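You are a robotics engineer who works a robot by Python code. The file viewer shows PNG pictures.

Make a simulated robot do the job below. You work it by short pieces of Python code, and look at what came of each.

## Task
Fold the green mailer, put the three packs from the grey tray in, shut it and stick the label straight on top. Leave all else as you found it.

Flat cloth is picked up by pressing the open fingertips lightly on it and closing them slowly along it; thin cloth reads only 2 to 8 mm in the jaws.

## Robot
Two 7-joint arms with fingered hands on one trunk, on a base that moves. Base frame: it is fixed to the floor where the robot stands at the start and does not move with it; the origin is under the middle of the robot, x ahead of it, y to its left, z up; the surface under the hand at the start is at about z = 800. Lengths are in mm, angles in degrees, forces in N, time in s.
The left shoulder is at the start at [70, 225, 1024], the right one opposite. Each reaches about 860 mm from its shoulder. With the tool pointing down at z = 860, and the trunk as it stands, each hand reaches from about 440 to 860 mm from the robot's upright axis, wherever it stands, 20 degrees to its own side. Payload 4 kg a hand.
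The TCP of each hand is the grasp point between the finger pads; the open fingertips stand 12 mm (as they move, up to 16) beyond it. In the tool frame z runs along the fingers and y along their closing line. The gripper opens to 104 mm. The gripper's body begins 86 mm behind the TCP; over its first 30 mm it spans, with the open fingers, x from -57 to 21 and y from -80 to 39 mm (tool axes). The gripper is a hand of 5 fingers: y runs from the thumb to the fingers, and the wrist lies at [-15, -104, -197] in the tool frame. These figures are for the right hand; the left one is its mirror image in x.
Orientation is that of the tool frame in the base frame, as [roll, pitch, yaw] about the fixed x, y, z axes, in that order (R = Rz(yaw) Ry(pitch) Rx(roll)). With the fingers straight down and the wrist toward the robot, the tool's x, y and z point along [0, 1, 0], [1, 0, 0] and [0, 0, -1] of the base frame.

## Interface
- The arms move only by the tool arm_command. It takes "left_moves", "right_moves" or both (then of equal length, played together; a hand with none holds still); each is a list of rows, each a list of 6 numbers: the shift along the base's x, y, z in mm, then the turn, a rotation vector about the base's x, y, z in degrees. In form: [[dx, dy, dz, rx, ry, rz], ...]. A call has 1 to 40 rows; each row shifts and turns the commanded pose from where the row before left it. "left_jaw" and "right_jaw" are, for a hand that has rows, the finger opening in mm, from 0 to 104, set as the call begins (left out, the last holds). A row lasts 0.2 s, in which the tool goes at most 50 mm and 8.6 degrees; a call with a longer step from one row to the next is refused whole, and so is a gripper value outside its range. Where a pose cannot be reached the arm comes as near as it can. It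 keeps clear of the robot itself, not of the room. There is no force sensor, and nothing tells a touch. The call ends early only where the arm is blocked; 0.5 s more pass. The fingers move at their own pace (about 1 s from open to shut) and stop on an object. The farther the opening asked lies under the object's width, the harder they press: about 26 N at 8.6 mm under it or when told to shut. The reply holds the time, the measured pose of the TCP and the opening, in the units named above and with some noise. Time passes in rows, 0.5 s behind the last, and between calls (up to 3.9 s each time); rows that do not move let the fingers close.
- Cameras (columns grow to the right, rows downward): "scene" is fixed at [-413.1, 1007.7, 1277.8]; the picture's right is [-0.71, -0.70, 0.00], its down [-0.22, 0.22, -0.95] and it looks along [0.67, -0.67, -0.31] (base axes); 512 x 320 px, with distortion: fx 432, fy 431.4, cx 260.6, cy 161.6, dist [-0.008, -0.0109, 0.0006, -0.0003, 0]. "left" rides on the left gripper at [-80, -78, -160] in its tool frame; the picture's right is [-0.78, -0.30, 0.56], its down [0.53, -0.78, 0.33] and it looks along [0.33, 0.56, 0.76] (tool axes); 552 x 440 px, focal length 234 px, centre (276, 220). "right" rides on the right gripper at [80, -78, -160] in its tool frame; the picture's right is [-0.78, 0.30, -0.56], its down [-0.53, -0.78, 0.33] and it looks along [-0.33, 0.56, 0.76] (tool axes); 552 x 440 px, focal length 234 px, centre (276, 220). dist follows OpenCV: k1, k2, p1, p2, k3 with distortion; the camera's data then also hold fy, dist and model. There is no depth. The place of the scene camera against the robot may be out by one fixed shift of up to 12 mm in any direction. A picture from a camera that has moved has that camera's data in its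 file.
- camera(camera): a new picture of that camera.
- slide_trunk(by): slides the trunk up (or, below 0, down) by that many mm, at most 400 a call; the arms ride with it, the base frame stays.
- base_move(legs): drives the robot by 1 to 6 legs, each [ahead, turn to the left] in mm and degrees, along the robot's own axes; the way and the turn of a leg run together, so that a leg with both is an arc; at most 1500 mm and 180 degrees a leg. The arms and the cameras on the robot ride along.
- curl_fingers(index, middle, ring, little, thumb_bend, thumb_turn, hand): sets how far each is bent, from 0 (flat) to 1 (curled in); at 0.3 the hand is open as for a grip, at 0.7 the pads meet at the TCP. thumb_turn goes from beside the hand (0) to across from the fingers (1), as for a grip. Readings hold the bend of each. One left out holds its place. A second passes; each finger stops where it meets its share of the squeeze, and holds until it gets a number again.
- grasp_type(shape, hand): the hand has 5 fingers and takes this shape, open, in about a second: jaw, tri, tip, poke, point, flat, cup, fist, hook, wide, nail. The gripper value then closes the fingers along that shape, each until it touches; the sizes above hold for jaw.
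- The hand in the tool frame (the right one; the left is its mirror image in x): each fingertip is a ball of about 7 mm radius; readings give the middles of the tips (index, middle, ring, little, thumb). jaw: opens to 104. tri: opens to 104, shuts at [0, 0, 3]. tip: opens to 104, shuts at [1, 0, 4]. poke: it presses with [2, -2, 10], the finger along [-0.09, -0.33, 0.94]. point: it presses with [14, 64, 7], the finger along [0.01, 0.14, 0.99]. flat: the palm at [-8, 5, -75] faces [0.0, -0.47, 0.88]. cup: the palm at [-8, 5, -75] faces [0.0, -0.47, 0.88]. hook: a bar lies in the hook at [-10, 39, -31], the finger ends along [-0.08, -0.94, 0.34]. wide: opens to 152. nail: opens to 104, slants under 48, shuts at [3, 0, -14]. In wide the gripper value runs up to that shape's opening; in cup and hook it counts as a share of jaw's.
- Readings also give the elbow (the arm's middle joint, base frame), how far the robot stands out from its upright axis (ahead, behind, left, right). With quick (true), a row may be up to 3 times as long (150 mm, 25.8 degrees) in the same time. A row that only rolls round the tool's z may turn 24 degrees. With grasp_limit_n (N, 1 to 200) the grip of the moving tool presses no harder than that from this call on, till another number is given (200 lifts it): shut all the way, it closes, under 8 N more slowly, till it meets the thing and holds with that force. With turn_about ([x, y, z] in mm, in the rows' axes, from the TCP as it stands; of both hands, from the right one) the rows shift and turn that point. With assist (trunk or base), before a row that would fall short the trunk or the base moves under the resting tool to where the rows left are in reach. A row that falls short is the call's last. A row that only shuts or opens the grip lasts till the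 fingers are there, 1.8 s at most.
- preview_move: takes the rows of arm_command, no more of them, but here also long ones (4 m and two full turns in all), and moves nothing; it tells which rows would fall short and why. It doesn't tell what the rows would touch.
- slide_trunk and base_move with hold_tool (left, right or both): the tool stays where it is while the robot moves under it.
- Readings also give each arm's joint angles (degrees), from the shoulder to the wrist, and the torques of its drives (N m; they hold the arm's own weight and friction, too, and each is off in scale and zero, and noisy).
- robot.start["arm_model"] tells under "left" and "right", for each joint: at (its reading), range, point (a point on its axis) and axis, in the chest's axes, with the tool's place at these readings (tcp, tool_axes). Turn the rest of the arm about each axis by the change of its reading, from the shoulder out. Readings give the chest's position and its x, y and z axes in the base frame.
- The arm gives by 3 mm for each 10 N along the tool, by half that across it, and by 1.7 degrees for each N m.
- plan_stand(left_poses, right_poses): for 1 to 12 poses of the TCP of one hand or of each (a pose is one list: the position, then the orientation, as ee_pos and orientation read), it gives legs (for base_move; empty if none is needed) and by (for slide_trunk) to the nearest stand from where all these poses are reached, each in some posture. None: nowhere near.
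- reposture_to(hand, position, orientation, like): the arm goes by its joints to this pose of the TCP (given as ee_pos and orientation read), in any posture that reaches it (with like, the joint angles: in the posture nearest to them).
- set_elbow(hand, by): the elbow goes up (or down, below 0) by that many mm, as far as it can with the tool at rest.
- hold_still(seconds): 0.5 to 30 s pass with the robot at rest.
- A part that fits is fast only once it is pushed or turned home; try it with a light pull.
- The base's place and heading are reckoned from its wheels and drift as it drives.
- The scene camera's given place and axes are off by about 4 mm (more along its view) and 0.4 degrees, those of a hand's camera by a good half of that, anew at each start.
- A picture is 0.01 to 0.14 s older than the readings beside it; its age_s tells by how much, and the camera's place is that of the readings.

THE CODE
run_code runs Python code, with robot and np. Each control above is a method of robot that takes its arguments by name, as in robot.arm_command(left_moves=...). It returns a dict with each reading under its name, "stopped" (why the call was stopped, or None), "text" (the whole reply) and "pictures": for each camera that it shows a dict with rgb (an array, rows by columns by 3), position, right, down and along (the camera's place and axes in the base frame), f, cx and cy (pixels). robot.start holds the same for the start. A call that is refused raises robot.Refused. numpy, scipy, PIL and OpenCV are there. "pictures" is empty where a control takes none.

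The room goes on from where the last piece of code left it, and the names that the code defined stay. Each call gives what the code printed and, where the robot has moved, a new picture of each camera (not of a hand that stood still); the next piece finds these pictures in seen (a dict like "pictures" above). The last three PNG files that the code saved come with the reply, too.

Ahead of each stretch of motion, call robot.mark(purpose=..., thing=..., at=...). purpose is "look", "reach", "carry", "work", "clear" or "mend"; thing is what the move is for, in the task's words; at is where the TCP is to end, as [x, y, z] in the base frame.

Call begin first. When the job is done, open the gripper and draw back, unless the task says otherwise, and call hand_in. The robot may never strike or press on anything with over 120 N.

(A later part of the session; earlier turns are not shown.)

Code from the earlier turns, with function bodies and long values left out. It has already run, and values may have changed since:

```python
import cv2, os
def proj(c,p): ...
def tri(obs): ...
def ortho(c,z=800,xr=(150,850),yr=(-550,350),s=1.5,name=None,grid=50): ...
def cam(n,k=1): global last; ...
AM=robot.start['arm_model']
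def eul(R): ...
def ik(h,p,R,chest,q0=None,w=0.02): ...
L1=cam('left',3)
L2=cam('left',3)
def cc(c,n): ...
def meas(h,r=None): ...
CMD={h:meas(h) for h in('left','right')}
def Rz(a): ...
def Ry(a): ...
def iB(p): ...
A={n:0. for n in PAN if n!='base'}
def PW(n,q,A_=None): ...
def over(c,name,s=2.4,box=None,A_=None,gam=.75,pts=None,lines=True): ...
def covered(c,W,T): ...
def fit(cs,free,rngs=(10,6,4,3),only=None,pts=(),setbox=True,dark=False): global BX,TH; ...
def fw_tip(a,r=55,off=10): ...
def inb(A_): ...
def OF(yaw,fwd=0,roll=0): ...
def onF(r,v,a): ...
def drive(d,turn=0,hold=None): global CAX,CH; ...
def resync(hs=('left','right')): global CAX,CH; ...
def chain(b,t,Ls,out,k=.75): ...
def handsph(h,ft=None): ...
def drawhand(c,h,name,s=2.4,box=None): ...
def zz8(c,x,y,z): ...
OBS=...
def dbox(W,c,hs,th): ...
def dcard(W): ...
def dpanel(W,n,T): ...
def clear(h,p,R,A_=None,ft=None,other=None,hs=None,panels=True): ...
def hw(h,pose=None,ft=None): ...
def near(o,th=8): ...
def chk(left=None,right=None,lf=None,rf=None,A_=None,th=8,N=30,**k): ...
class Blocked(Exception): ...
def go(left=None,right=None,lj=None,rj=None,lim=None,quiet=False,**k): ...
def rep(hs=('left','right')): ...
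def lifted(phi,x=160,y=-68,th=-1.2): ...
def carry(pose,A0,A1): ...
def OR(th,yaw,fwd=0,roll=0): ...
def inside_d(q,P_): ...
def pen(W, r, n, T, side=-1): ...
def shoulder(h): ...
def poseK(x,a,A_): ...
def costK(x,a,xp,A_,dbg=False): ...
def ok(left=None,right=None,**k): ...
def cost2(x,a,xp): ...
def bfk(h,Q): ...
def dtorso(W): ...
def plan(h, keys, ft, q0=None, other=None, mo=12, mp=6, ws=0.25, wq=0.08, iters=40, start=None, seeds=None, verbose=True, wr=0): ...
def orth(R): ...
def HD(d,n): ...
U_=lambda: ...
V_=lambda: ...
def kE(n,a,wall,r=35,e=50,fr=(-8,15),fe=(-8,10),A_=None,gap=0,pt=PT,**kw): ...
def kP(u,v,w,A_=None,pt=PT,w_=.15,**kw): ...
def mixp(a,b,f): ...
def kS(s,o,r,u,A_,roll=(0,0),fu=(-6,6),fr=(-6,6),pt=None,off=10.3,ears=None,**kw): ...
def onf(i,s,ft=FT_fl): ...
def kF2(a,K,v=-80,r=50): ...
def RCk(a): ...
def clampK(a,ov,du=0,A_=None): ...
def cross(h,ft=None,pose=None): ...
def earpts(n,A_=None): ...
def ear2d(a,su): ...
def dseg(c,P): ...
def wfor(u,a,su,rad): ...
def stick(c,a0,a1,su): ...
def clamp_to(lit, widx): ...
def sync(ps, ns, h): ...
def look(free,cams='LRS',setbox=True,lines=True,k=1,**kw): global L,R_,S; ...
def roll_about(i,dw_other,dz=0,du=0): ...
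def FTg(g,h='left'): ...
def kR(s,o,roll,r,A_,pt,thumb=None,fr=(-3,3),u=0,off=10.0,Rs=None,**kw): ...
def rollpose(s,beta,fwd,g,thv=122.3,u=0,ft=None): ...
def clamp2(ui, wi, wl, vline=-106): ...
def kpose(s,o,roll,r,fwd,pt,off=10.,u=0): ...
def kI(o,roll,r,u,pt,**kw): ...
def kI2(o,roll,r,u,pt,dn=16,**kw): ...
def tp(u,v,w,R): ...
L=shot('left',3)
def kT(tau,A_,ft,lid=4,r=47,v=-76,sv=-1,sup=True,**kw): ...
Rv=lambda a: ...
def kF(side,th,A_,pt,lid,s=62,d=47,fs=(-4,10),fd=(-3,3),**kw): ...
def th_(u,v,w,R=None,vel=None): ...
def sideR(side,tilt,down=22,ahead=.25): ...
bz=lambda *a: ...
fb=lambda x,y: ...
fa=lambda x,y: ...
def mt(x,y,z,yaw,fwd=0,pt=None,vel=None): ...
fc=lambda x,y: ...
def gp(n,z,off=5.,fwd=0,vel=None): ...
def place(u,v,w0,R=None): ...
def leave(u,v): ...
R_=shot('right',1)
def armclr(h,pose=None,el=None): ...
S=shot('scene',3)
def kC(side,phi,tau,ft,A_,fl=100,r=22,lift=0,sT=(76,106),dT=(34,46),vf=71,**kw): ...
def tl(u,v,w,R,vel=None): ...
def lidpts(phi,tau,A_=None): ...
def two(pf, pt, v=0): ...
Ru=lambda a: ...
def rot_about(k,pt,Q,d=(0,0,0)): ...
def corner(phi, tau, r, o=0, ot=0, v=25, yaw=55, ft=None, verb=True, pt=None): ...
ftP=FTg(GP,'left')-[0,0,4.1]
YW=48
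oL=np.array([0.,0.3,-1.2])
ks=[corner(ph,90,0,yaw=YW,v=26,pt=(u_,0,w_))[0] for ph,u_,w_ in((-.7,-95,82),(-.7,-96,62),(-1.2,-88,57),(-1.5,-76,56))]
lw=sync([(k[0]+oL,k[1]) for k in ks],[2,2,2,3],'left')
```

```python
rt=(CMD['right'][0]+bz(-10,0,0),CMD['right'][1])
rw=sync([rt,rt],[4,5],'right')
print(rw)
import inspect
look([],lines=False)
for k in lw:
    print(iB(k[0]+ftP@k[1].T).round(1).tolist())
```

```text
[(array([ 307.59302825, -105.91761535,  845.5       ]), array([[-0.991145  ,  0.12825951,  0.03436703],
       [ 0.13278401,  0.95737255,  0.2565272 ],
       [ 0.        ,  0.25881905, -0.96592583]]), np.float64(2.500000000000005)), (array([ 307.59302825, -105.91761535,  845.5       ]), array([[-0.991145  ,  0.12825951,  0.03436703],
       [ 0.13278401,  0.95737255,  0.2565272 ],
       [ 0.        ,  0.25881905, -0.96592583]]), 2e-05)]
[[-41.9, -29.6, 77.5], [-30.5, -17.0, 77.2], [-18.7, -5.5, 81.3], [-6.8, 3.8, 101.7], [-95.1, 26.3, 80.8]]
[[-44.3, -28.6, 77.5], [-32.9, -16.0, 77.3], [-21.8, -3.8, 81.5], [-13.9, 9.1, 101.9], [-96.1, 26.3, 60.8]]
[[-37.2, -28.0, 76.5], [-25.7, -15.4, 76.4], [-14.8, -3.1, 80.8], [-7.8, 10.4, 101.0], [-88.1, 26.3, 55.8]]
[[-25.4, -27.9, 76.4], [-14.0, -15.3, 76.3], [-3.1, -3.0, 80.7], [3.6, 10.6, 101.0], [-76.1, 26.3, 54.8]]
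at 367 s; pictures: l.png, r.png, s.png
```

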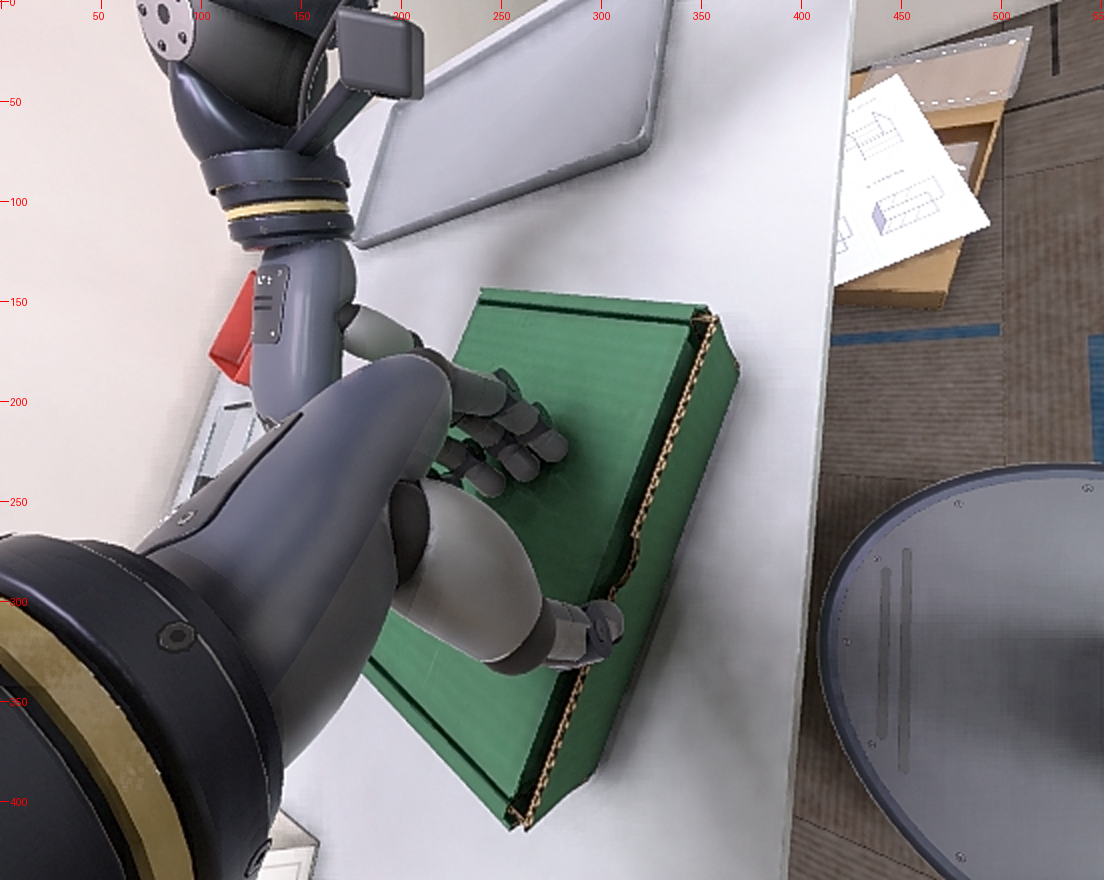

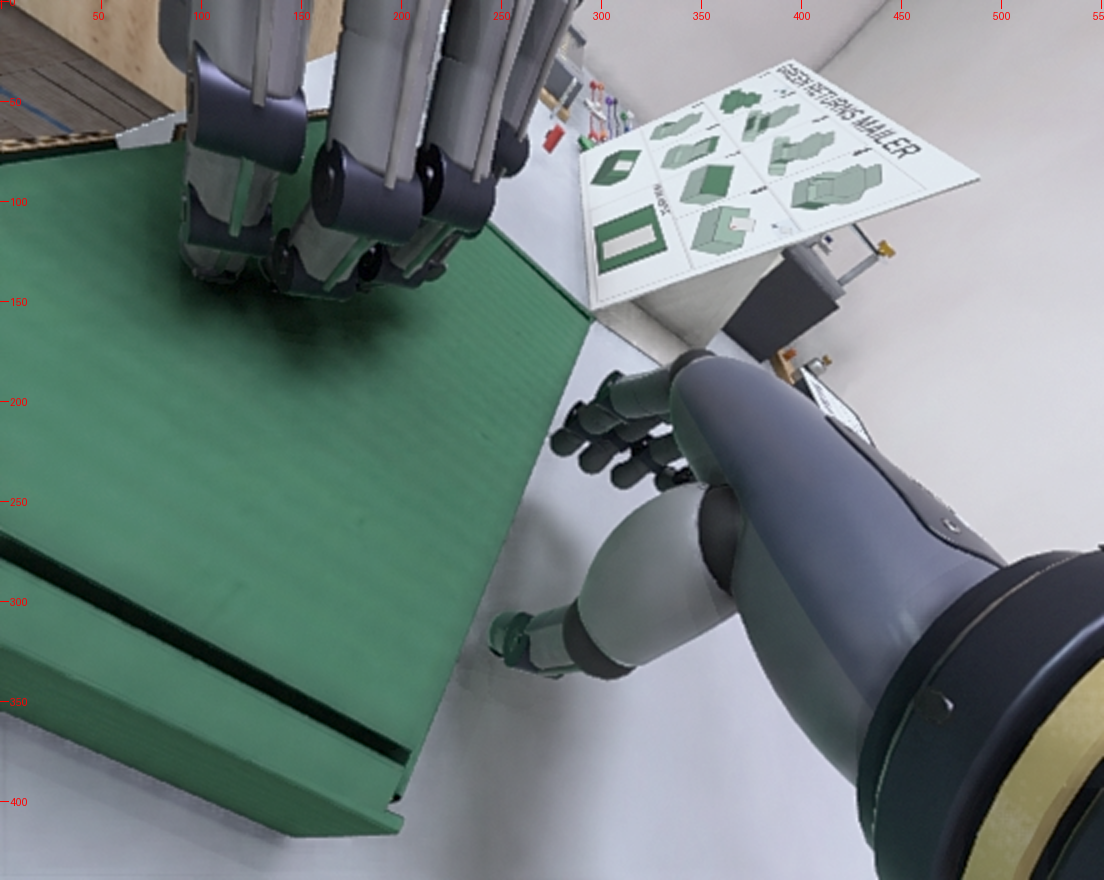

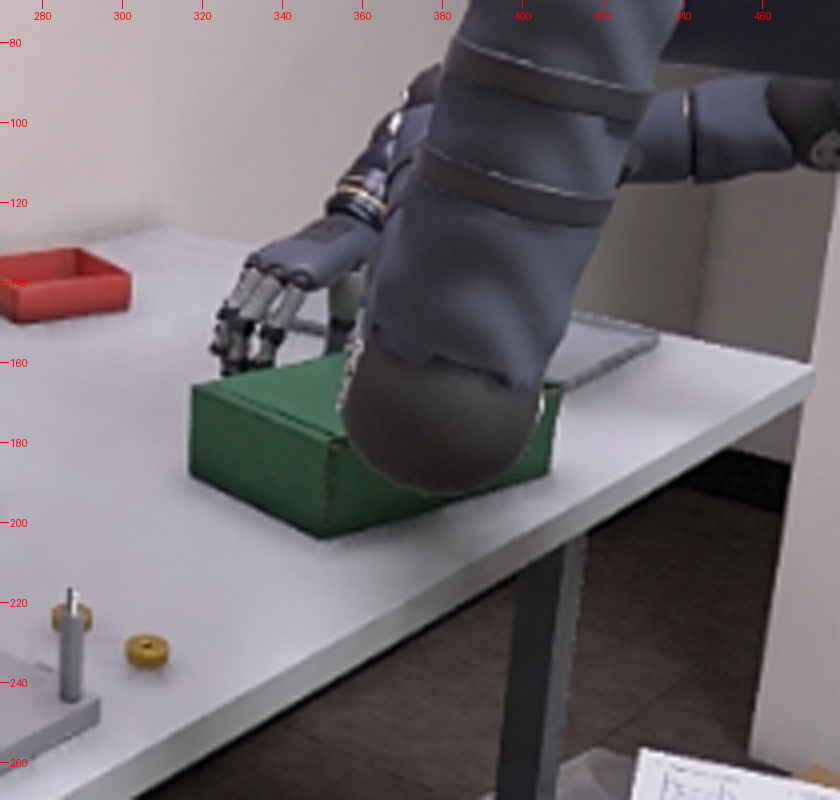

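```python
ok(left=lw,right=rw)
robot.mark(purpose="work",thing="green mailer (front wall and lid)",at=lw[-1][0].round(0).tolist())
go(left=lw,right=rw)
look([],lines=False)
```

```text
9 rows: ['every row is in reach']
l t 369.6 tcp [-50.    1.8  70.6] err [-0.9  0.3  1.8] fk [-1.4 -0.4  1.9] [-0.  -0.1  0. ] gap 62.1 idx [-26.6 -27.9  77.6] mid [-14.8 -14.9  78.4] th [-79.6  26.5  55.2] q [-1, 23, -56, 116, 6, -42, 7] ('F', array([-11.1,   7.6,   5.8]))
r t 369.6 tcp [86.9 -7.4 43. ] err [-0.2 -0.9  1. ] fk [ 0.4 -0.4  0.8] [ 0.   0.1 -0.3] gap 69.0 idx [77.4 32.8 49.2] mid [94.4 34.2 49.6] th [ 91.  -48.   28.8] q [17, 32, -36, 86, -96, 58, 108] ('F', array([-7.2, -2.2,  7.3]))
at 370 s; pictures: scene, right, left, l.png, r.png, s.png
```

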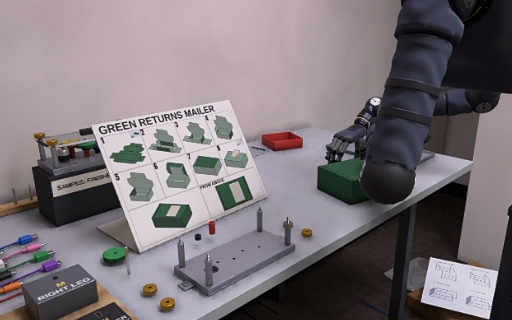

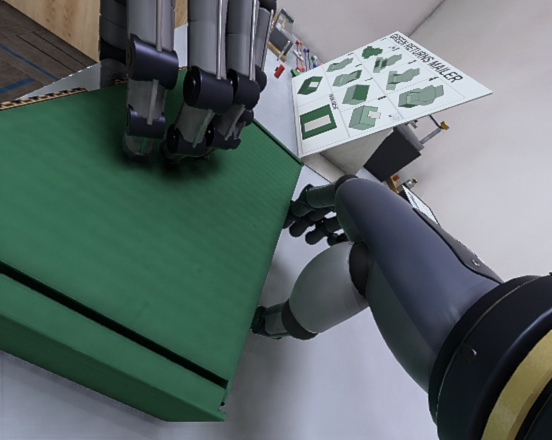

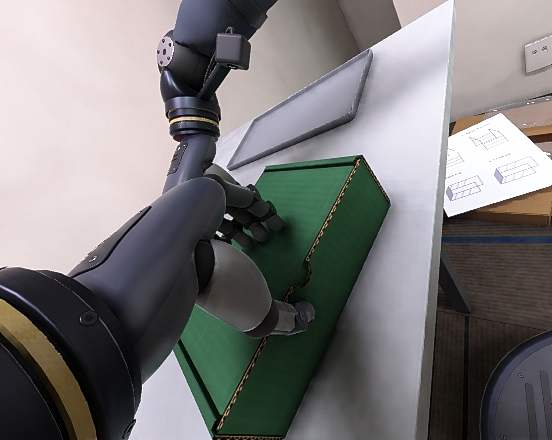

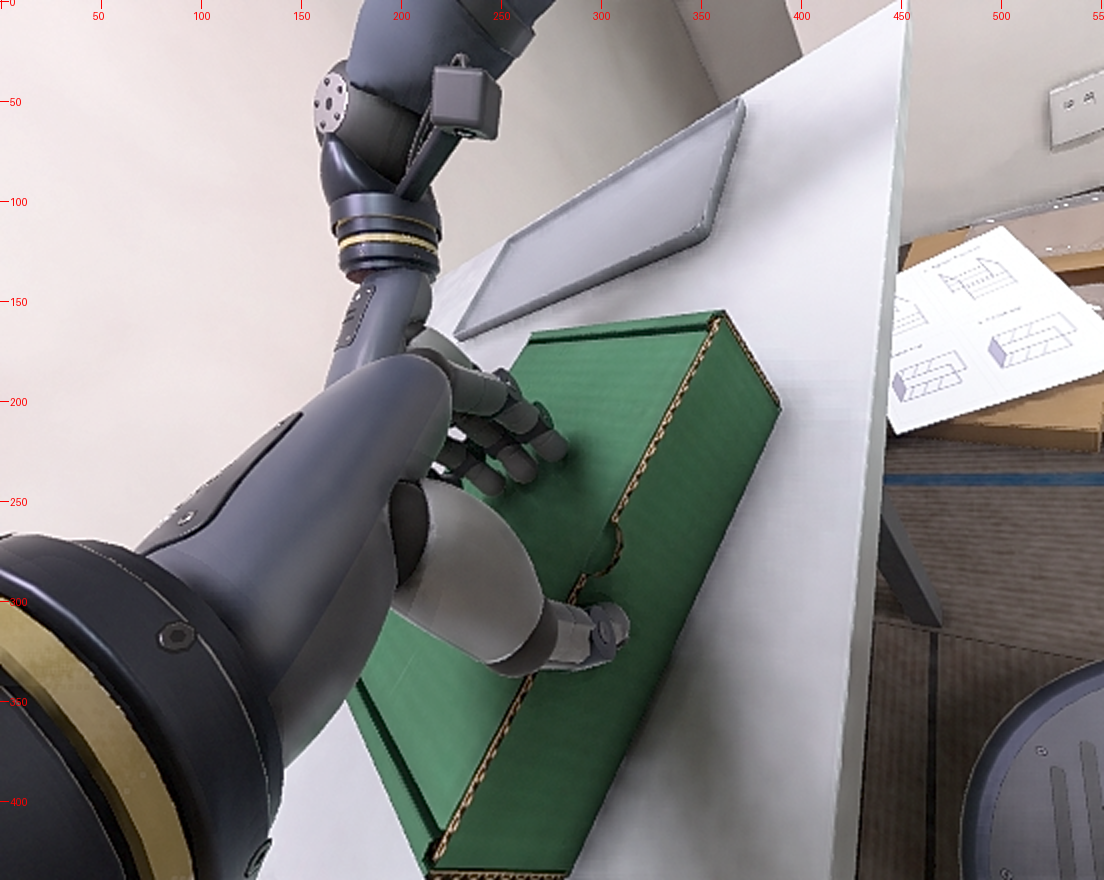

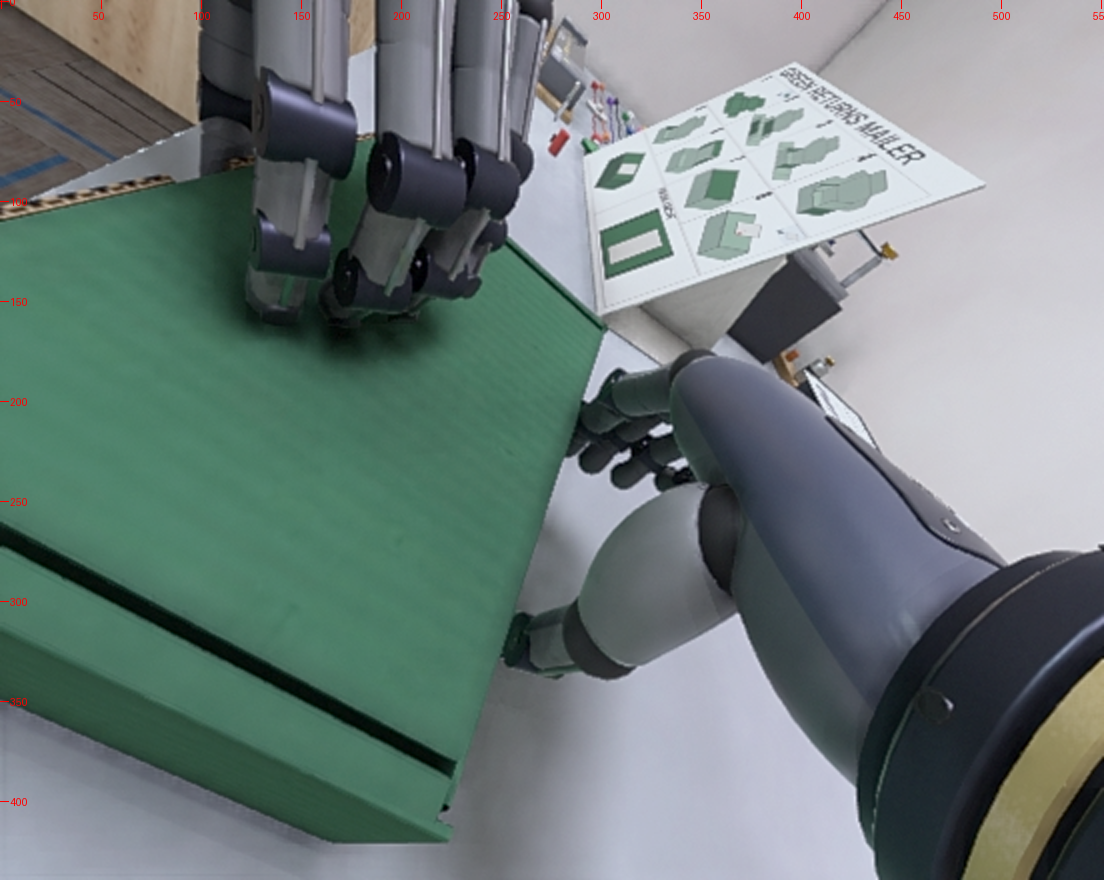

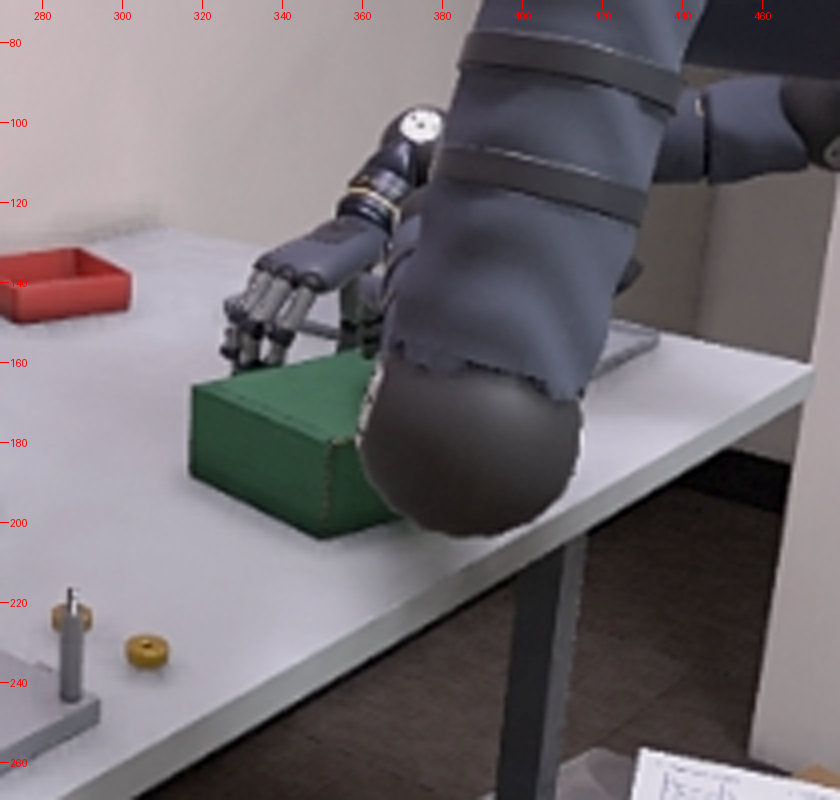

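```python
from PIL import Image
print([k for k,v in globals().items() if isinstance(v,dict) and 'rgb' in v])
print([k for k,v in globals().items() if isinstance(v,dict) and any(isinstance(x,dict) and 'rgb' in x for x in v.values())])
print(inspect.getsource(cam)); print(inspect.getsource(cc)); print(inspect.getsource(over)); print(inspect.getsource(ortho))
P0=robot.start['pictures']
im=np.concatenate([P0['left']['rgb'],P0['right']['rgb']],1)
Image.fromarray(im).resize((1656,660),Image.BICUBIC).save('a.png')
Image.fromarray(P0['scene']['rgb']).resize((1536,960),Image.BICUBIC).save('b.png')
import os;print(os.listdir('.'))
```

```text
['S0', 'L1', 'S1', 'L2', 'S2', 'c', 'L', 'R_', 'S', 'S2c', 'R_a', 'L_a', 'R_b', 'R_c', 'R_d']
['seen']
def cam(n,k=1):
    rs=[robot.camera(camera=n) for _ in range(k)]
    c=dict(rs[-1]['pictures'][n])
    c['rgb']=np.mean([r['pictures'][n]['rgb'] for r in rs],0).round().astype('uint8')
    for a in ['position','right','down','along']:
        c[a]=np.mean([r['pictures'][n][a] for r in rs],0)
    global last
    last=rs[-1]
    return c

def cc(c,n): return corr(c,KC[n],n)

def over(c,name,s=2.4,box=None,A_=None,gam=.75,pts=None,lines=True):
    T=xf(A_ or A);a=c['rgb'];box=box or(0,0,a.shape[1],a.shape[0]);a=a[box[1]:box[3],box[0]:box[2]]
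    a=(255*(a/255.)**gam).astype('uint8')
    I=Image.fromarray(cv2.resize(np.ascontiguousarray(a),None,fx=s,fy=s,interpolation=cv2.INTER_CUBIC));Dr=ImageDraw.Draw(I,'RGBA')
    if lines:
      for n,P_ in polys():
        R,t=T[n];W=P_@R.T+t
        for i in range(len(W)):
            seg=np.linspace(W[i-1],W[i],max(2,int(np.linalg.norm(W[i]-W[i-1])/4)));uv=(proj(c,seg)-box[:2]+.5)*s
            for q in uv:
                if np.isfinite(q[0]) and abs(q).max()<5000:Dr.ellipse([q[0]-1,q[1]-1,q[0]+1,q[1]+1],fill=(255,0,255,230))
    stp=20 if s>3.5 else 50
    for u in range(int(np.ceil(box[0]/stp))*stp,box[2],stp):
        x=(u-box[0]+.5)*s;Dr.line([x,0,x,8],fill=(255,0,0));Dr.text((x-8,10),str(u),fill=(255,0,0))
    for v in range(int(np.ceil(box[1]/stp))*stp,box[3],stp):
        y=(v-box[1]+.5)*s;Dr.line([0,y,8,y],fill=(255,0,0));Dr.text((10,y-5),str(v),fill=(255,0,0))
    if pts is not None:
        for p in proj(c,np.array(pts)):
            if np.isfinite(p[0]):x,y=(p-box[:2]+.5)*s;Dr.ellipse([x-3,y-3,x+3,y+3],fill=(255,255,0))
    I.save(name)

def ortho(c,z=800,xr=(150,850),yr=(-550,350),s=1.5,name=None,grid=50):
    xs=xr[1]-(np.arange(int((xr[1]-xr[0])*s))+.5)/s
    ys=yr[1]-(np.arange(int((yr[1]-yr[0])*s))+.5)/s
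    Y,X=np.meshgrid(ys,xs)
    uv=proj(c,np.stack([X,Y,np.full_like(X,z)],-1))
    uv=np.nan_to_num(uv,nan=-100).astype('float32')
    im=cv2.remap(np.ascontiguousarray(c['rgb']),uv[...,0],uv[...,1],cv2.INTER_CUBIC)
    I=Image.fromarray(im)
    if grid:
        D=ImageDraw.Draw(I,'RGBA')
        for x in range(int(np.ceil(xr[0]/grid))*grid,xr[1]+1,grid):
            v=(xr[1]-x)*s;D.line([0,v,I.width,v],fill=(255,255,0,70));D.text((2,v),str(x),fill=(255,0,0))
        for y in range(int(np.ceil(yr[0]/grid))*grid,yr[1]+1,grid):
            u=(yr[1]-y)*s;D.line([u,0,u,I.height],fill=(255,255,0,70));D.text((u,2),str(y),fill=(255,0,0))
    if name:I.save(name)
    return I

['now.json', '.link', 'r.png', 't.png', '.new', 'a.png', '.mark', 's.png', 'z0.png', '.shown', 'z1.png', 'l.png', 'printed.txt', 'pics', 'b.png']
at 370 s; pictures: a.png, b.png
```

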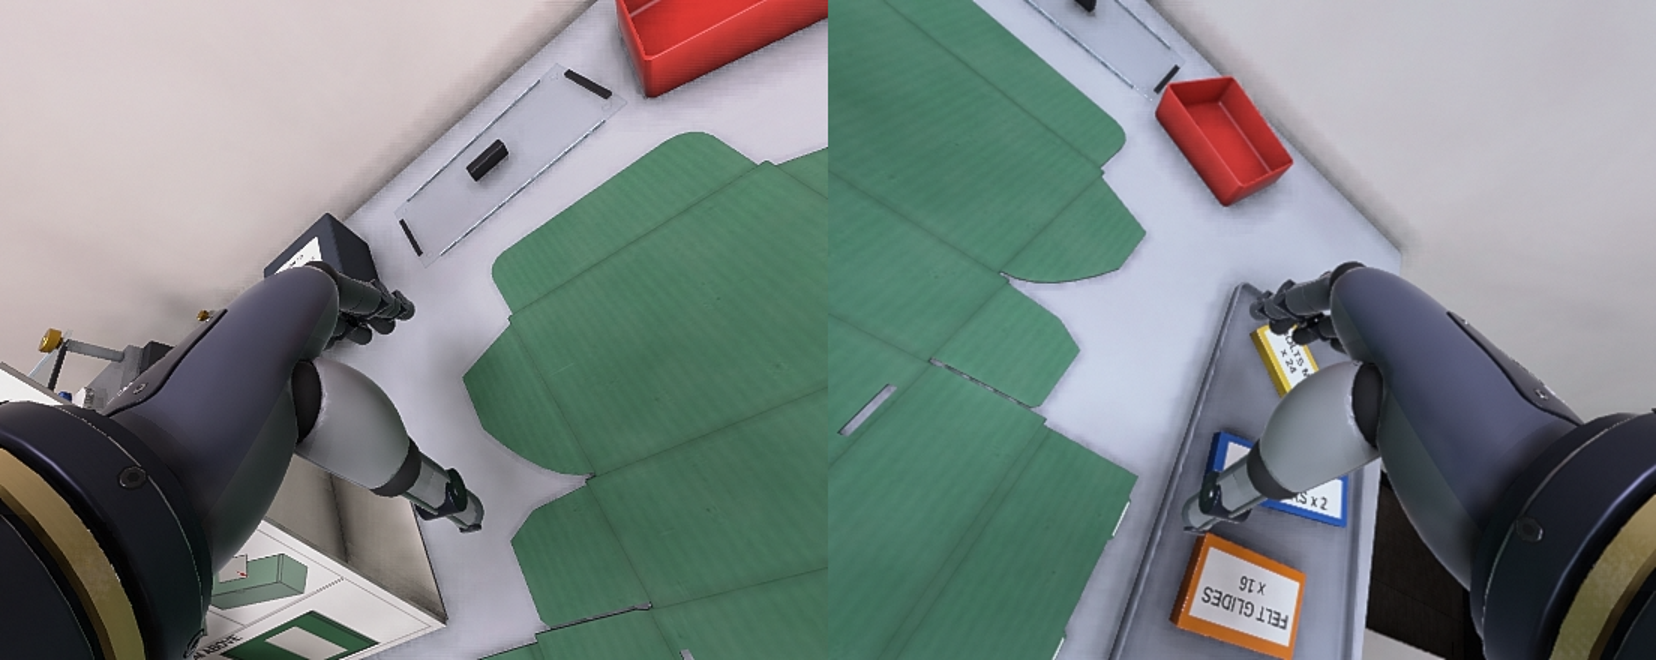

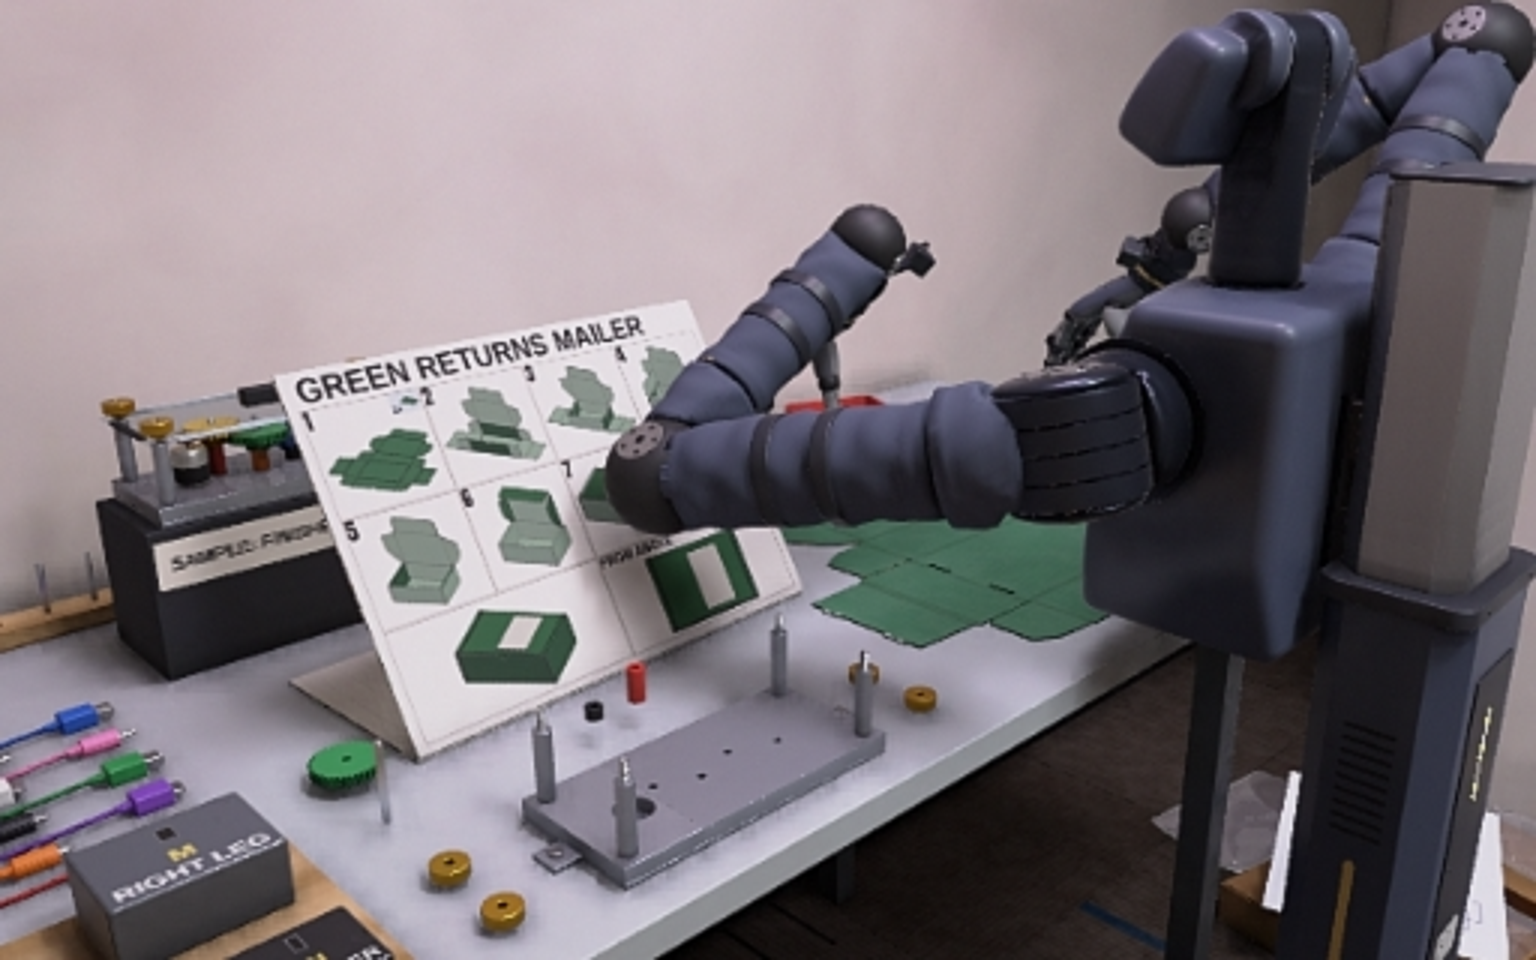

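```python
names=['L1','L2','c','R_a','L_a','R_b','R_c','R_d']
tiles=[]
for n in names:
    c_=globals()[n]
    uv=proj(c_,np.array([[700,193,880.]]))[0]
    print(n,c_['rgb'].shape,np.round(c_['position']),uv.round(0))
    a=c_['rgb']
    if a.shape[0]!=440: a=cv2.resize(a,(552,440))
    tiles.append(a)
Image.fromarray(np.concatenate([np.concatenate(tiles[:4],1),np.concatenate(tiles[4:],1)],0)).save('a.png')
```

```text
L1 (440, 552, 3) [ 410.  -10. 1265.] [263. 225.]
L2 (440, 552, 3) [ 227.  -11. 1266.] [245. 172.]
c (440, 552, 3) [  91. -326. 1024.] [247. 280.]
R_a (440, 552, 3) [ 129. -348. 1094.] [ -44. -324.]
L_a (440, 552, 3) [  45.  249. 1086.] [ 55. 439.]
R_b (440, 552, 3) [ 263. -350. 1092.] [-198. -400.]
R_c (440, 552, 3) [ 142. -303.  980.] [ -86. -561.]
R_d (440, 552, 3) [ 159. -350. 1033.] [ -57. -424.]
at 370 s; pictures: none, as the robot has not moved
```

```python
over(L1,'a.png',s=6,box=(190,150,340,300),lines=False,gam=1)
over(L2,'b.png',s=6,box=(170,100,320,250),lines=False,gam=1)
I1=ortho(L1,880,(600,850),(80,330),3);I2=ortho(L2,880,(600,850),(80,330),3)
Image.fromarray(np.concatenate([np.array(I1),np.array(I2)],1)).save('t.png')
```

```text
at 370 s; pictures: a.png, b.png, t.png
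```

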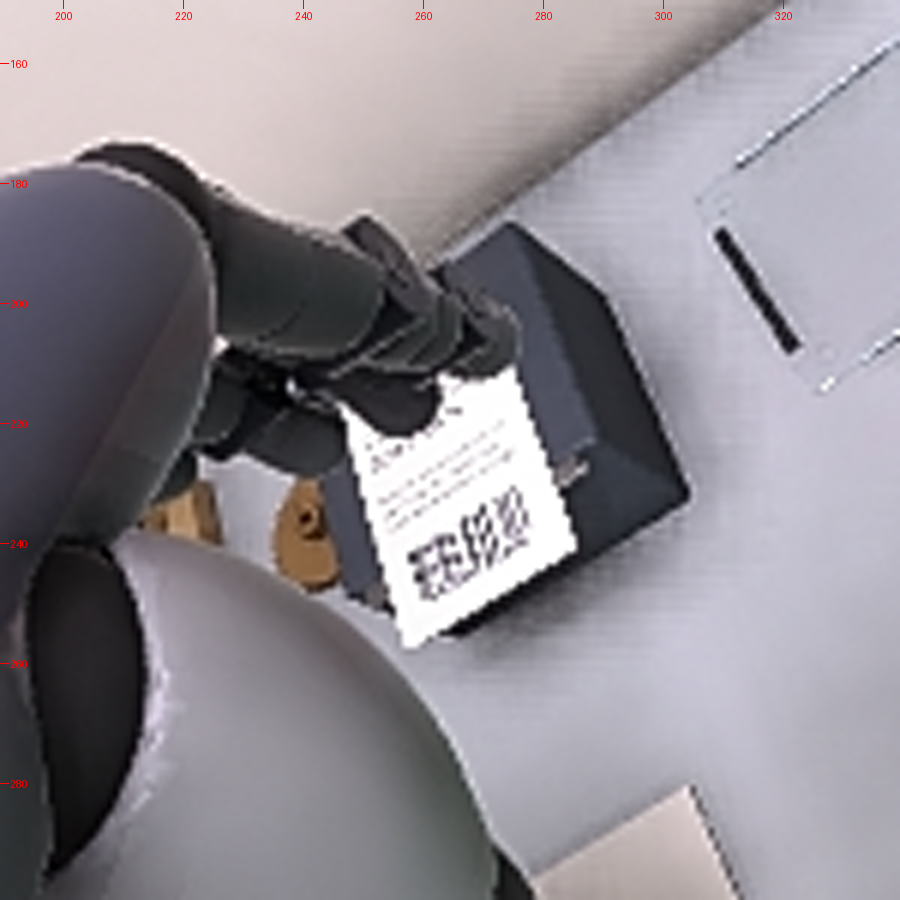

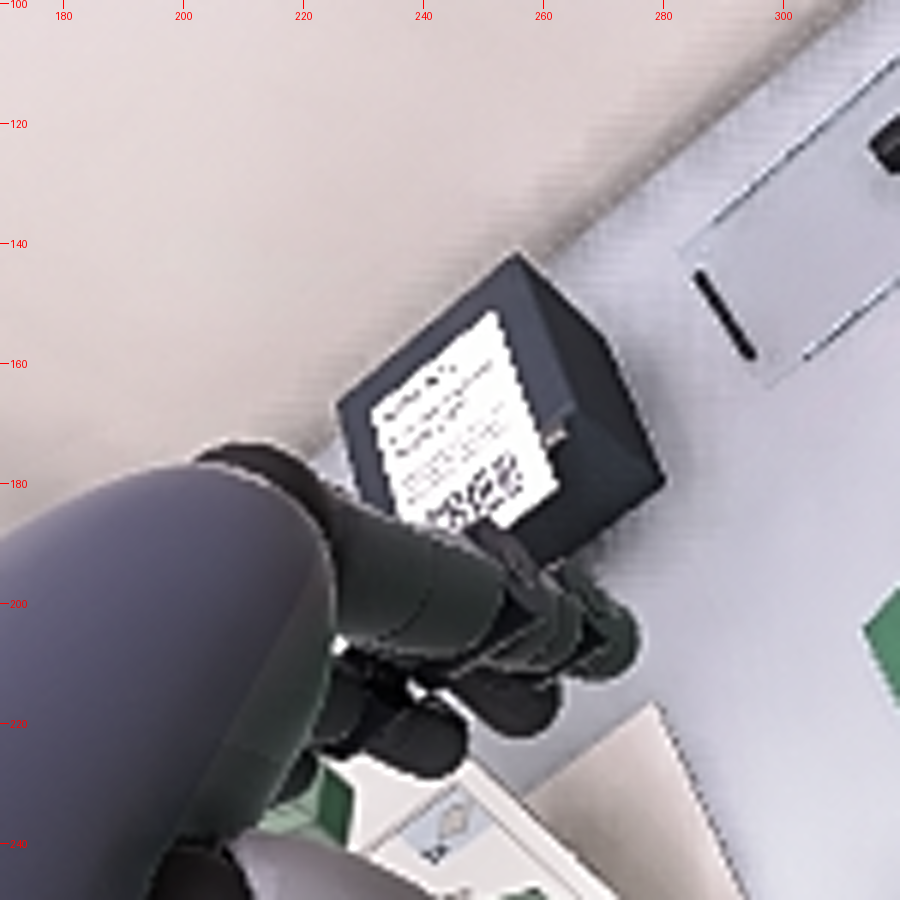

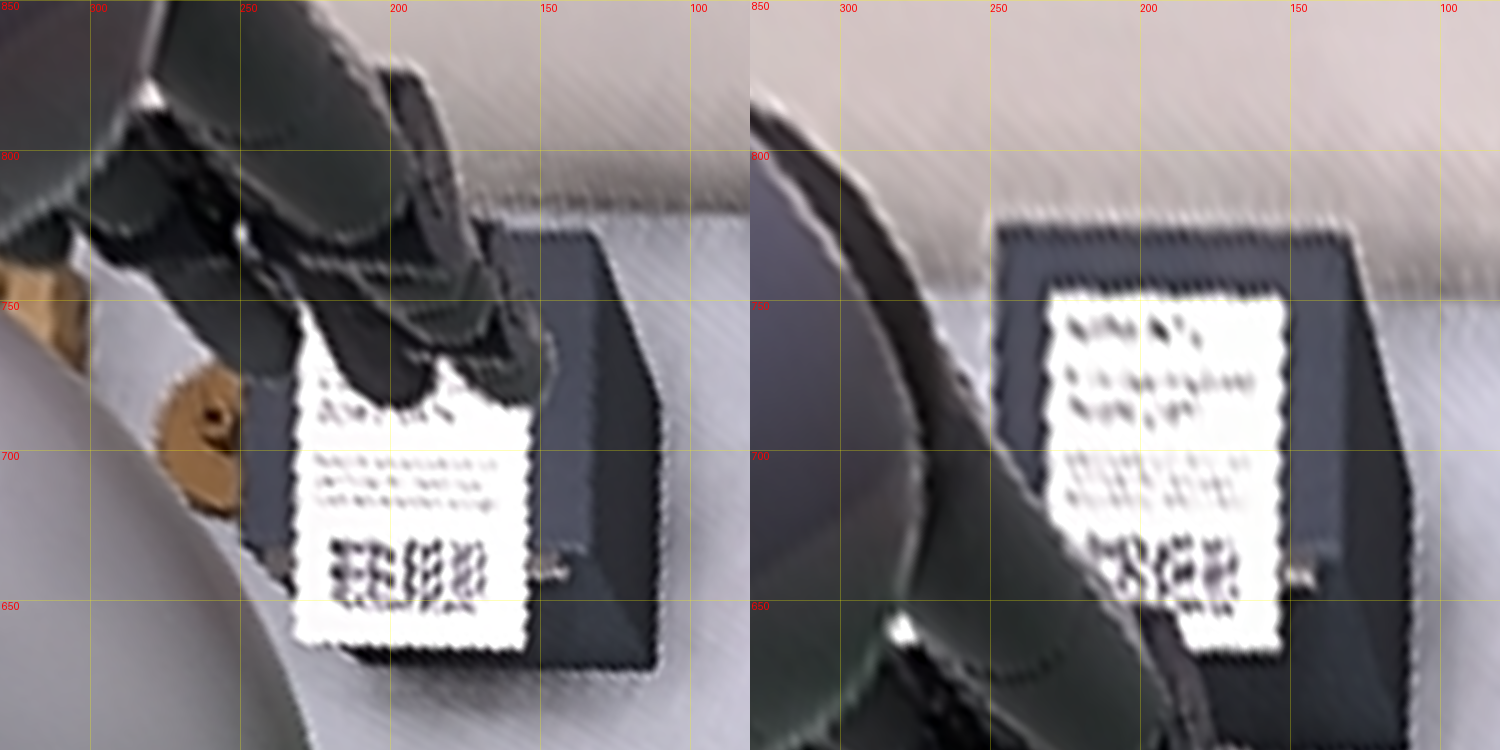

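```python
print(OBS)
am=robot.start['arm_model']['right']
print(am)
print('label corner',tri([(L1,285.5,241),(L2,262.5,180.3)]))
print('stand far right top',tri([(L1,274.5,186.5),(L2,255.5,141.5)]))
print('stand near right top',tri([(L1,288.5,222.5),(L2,265,166.5)]))
print('stand near right bottom',tri([(L1,304.5,232),(L2,280.5,179.5)]))
print('card foot corner',tri([(L1,304.5,280.5),(L2,278.5,216.5)]))
```

```text
{'table': ([500, 150, 785], [413, 748, 16], -1.2), 'tray': ([379, -445, 810], [179, 99, 10], -0.3), 'packs': ([410, -440, 815], [140, 80, 7], -0.3), 'nuts': ([186, 275, 807], [50, 17, 7], 0), 'gear': ([200, 470, 843], [65, 155, 43], 0), 'bin': ([730, -265, 825], [58, 66, 25], -20), 'stand': ([732, 193, 840], [58, 58, 42], 0), 'glass': ([748, -40, 812], [58, 122, 12], 2), 'frame': ([520, 150, 745], [413, 730, 26], -1.2)}
{'at': [11.33, 145.46, -18.0, 139.4, 98.21, -20.84, 48.07], 'range': [[-66.0, 170.0], [-23.0, 147.0], [-147.0, 147.0], [2.0, 144.0], [-164.0, 164.0], [-115.0, 115.0], [-172.0, 172.0]], 'point': [[69.9, -154.9, 0.1], [69.9, -224.9, 0.1], [53.8, -281.1, 80.1], [35.8, -417.1, 266.9], [123.0, -402.1, 217.8], [281.5, -346.3, 90.6], [314.6, -346.3, 46.7]], 'axis': [[0.0, -1.0, 0.0001], [-0.9805, 0.0, -0.1966], [-0.1619, -0.567, 0.8077], [0.197, 0.7834, 0.5894], [0.7522, 0.2648, -0.6034], [0.5942, -0.6684, 0.4474], [0.6016, 0.0002, -0.7988]], 'slides': [False, False, False, False, False, False, False], 'tcp': [385.9, -331.2, -106.7], 'tool_axes': [[0.0, 1.0, 0.0002], [1.0, 0.0, -0.0002], [-0.0002, 0.0002, -1.0]]}
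label corner (array([631.59811662, 153.30907496, 883.13809847]), [array([ 0.5, -0.2]), array([-0.4,  0.1])])
stand far right top (array([769.90255315, 130.87118278, 882.02440407]), [array([ 0.3, -0.1]), array([-0.2,  0.1])])
stand near right top (array([664.96205635, 132.91054428, 882.88606885]), [array([ 0.2, -0.1]), array([-0.2,  0.1])])
stand near right bottom (array([667.09072277, 132.90650567, 810.37986789]), [array([ 0.2, -0.1]), array([-0.2,  0.1])])
card foot corner (array([568.45400251, 178.68267328, 808.45616095]), [array([-0.,  0.]), array([ 0., -0.])])
at 370 s; pictures: none, as the robot has not moved
```

```python
OBS['stand']=([718,191,841],[54,59,41],0)
OBS['foot']=([480,390,803],[95,212,3],0)
SUP=np.array([[0,0,1],[-1,0,0],[0,-1,0.]]);PRO=np.array([[0,0,1],[1,0,0],[0,1,0.]])
def sols(h,p,R,ch,n=40,seed=0):
    rng=np.random.default_rng(seed);lo,hi=np.array(AM[h]['range']).T;out=[]
    for i in range(n):
        q,e,el=ik(h,p,R,np.array(ch,float),lo+rng.random(7)*(hi-lo),w=0.002)
        if e<1.5:out.append((min((q-lo).min(),(hi-q).min()),q,el))
    out.sort(key=lambda x:-x[0]);return out
LZ=882.
for nm,R0,pit in(('sup',SUP,0),('pro',PRO,24)):
  for yaw in(20,35,50):
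    R=Rz(yaw)@Ry(pit)@R0;p=np.array([648,192,LZ])
    print(nm,yaw,near(clear('right',p,R,ft=FTg(30,'right')),25))
    for ch in([0,0,1330],[0,0,1200],[-60,0,1150]):
        s=sols('right',p,R,ch,14)
        print('  ',ch,[(round(m),q.round().astype(int).tolist(),el.round().astype(int).tolist()) for m,q,el in s[:2]])
```

```text
sup 20 {'stand': (-0.1, 'idx3'), 'card': (0.5, 'wrist')}
   [0, 0, 1330] [(0, [52, -23, -103, 26, 4, -33, -92], [300, -78, 1144]), (0, [45, -23, -77, 26, -14, -32, -105], [282, -78, 1124])]
   [0, 0, 1200] [(1, [88, -22, -136, 61, 39, -42, -69], [371, -90, 1177]), (1, [66, -10, -98, 61, -163, 54, 80], [363, -145, 1069])]
   [-60, 0, 1150] [(9, [73, -14, -95, 49, -152, 47, 70], [310, -126, 1054]), (3, [89, -20, -130, 49, -129, 36, 90], [314, -96, 1130])]
sup 35 {'stand': (-0.6, 'idx3')}
   [0, 0, 1330] [(7, [60, -16, -120, 37, 10, -21, -88], [337, -120, 1165]), (4, [65, -19, -138, 37, 12, -20, -69], [342, -103, 1188])]
   [0, 0, 1200] [(8, [90, -15, -137, 66, 26, -28, -68], [385, -126, 1188]), (3, [60, -3, -87, 66, -161, 43, 56], [356, -190, 1038])]
   [-60, 0, 1150] [(17, [72, -6, -92, 54, -143, 36, 50], [319, -169, 1048]), (10, [60, -8, -69, 54, -154, 43, 32], [293, -159, 993])]
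sup 50 {'stand': (-0.5, 'idx3')}
   [0, 0, 1330] [(13, [46, -10, -72, 35, -127, 16, -10], [307, -148, 1113]), (12, [44, -11, -64, 35, -130, 18, -16], [298, -143, 1105])]
   [0, 0, 1200] [(25, [66, 2, -94, 65, -139, 28, 36], [372, -216, 1066]), (24, [61, 2, -85, 65, -140, 31, 27], [360, -216, 1041])]
   [-60, 0, 1150] [(20, [75, -3, -97, 52, -111, 24, 16], [327, -188, 1064]), (15, [55, -8, -53, 52, -137, 42, -7], [284, -162, 976])]
pro 20 {'stand': (9.7, 'mid3'), 'card': (6.5, 'cam')}
   [0, 0, 1330] []
   [0, 0, 1200] [(13, [57, -10, -107, 50, 126, 64, -49], [335, -146, 1018]), (10, [35, -13, -61, 50, -100, -41, 124], [259, -136, 944])]
   [-60, 0, 1150] [(11, [60, -12, -98, 42, 122, 52, -49], [284, -135, 989]), (8, [45, -15, -60, 42, -95, -37, 126], [240, -122, 936])]
pro 35 {'stand': (9.7, 'mid3'), 'card': (17.8, 'cam')}
   [0, 0, 1330] []
   [0, 0, 1200] [(19, [41, -4, -71, 52, -105, -33, 144], [291, -182, 959]), (18, [62, -5, -114, 52, 117, 55, -33], [354, -178, 1038])]
   [-60, 0, 1150] [(16, [64, -7, -103, 43, 108, 43, -28], [300, -166, 1003]), (15, [49, -8, -65, 43, -112, -27, 154], [260, -159, 944])]
pro 50 {'stand': (9.7, 'mid3')}
   [0, 0, 1330] []
   [0, 0, 1200] [(17, [67, -6, -127, 46, 105, 53, -6], [367, -177, 1064]), (13, [35, -10, -39, 46, -18, 28, 33], [266, -156, 943])]
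   [-60, 0, 1150] [(15, [67, -8, -114, 32, 85, 43, 9], [306, -159, 1018]), (13, [51, -10, -53, 32, 5, 30, 29], [267, -151, 956])]
at 370 s; pictures: none, as the robot has not moved
```

```python
pl,Rl=CMD['left'];pr,Rr=CMD['right']
lu=[(pl+bz(-7,0,3),Rl,8),(pl+bz(-14,8,25),Rl,22),(pl+bz(-25,50,85),Rl,35)]
ru=[(pr+bz(7,0,3),Rr,8),(pr+bz(18,-3,25),Rr,22),(pr+bz(45,-20,95),Rz(-15)@Rr,38)]
chk(left=lu,right=ru);ok(left=lu,right=ru)
robot.mark(purpose="clear",thing="green mailer",at=lu[-1][0].round(0).tolist())
go(left=lu,right=ru)
look([],lines=False)
```

```text
chk left {'F': (-9.0, 'th3', 0.07), 'lid': (-4.0, 'idx3', 0.0), 'tuck': (-0.0, 'th3', 0.0)}
 chk right {'K': (-5.3, 'idx2', 0.0), 'lid': (-4.8, 'idx2', 0.0)}
5 rows: ['every row is in reach']
l t 371.3 tcp [-74.6  50.5 154.9] err [-0.8 -1.   1.1] fk [-1.1  0.2 -0.4] [ 0.  -0.3  0. ] gap 61.1 idx [-51.3  20.8 162. ] mid [-39.   33.9 162.8] th [-101.    75.4  140.6] q [-1, 34, -51, 135, 12, -52, 8] ('F', array([-11.1,   5.9,   2.9]))
r t 371.3 tcp [132.5 -25.9 141. ] err [0.7 0.5 4. ] fk [0.1 0.7 2.8] [ 0.   0.1 -0.1] gap 70.0 idx [133.   16.1 148.2] mid [150.3  12.4 147.6] th [126.1 -66.2 126.8] q [19, 38, -30, 100, -103, 57, 134] ('F', array([-4.4, -5.7,  7. ]))
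at 371 s; pictures: scene, right, left, l.png, r.png, s.png
```

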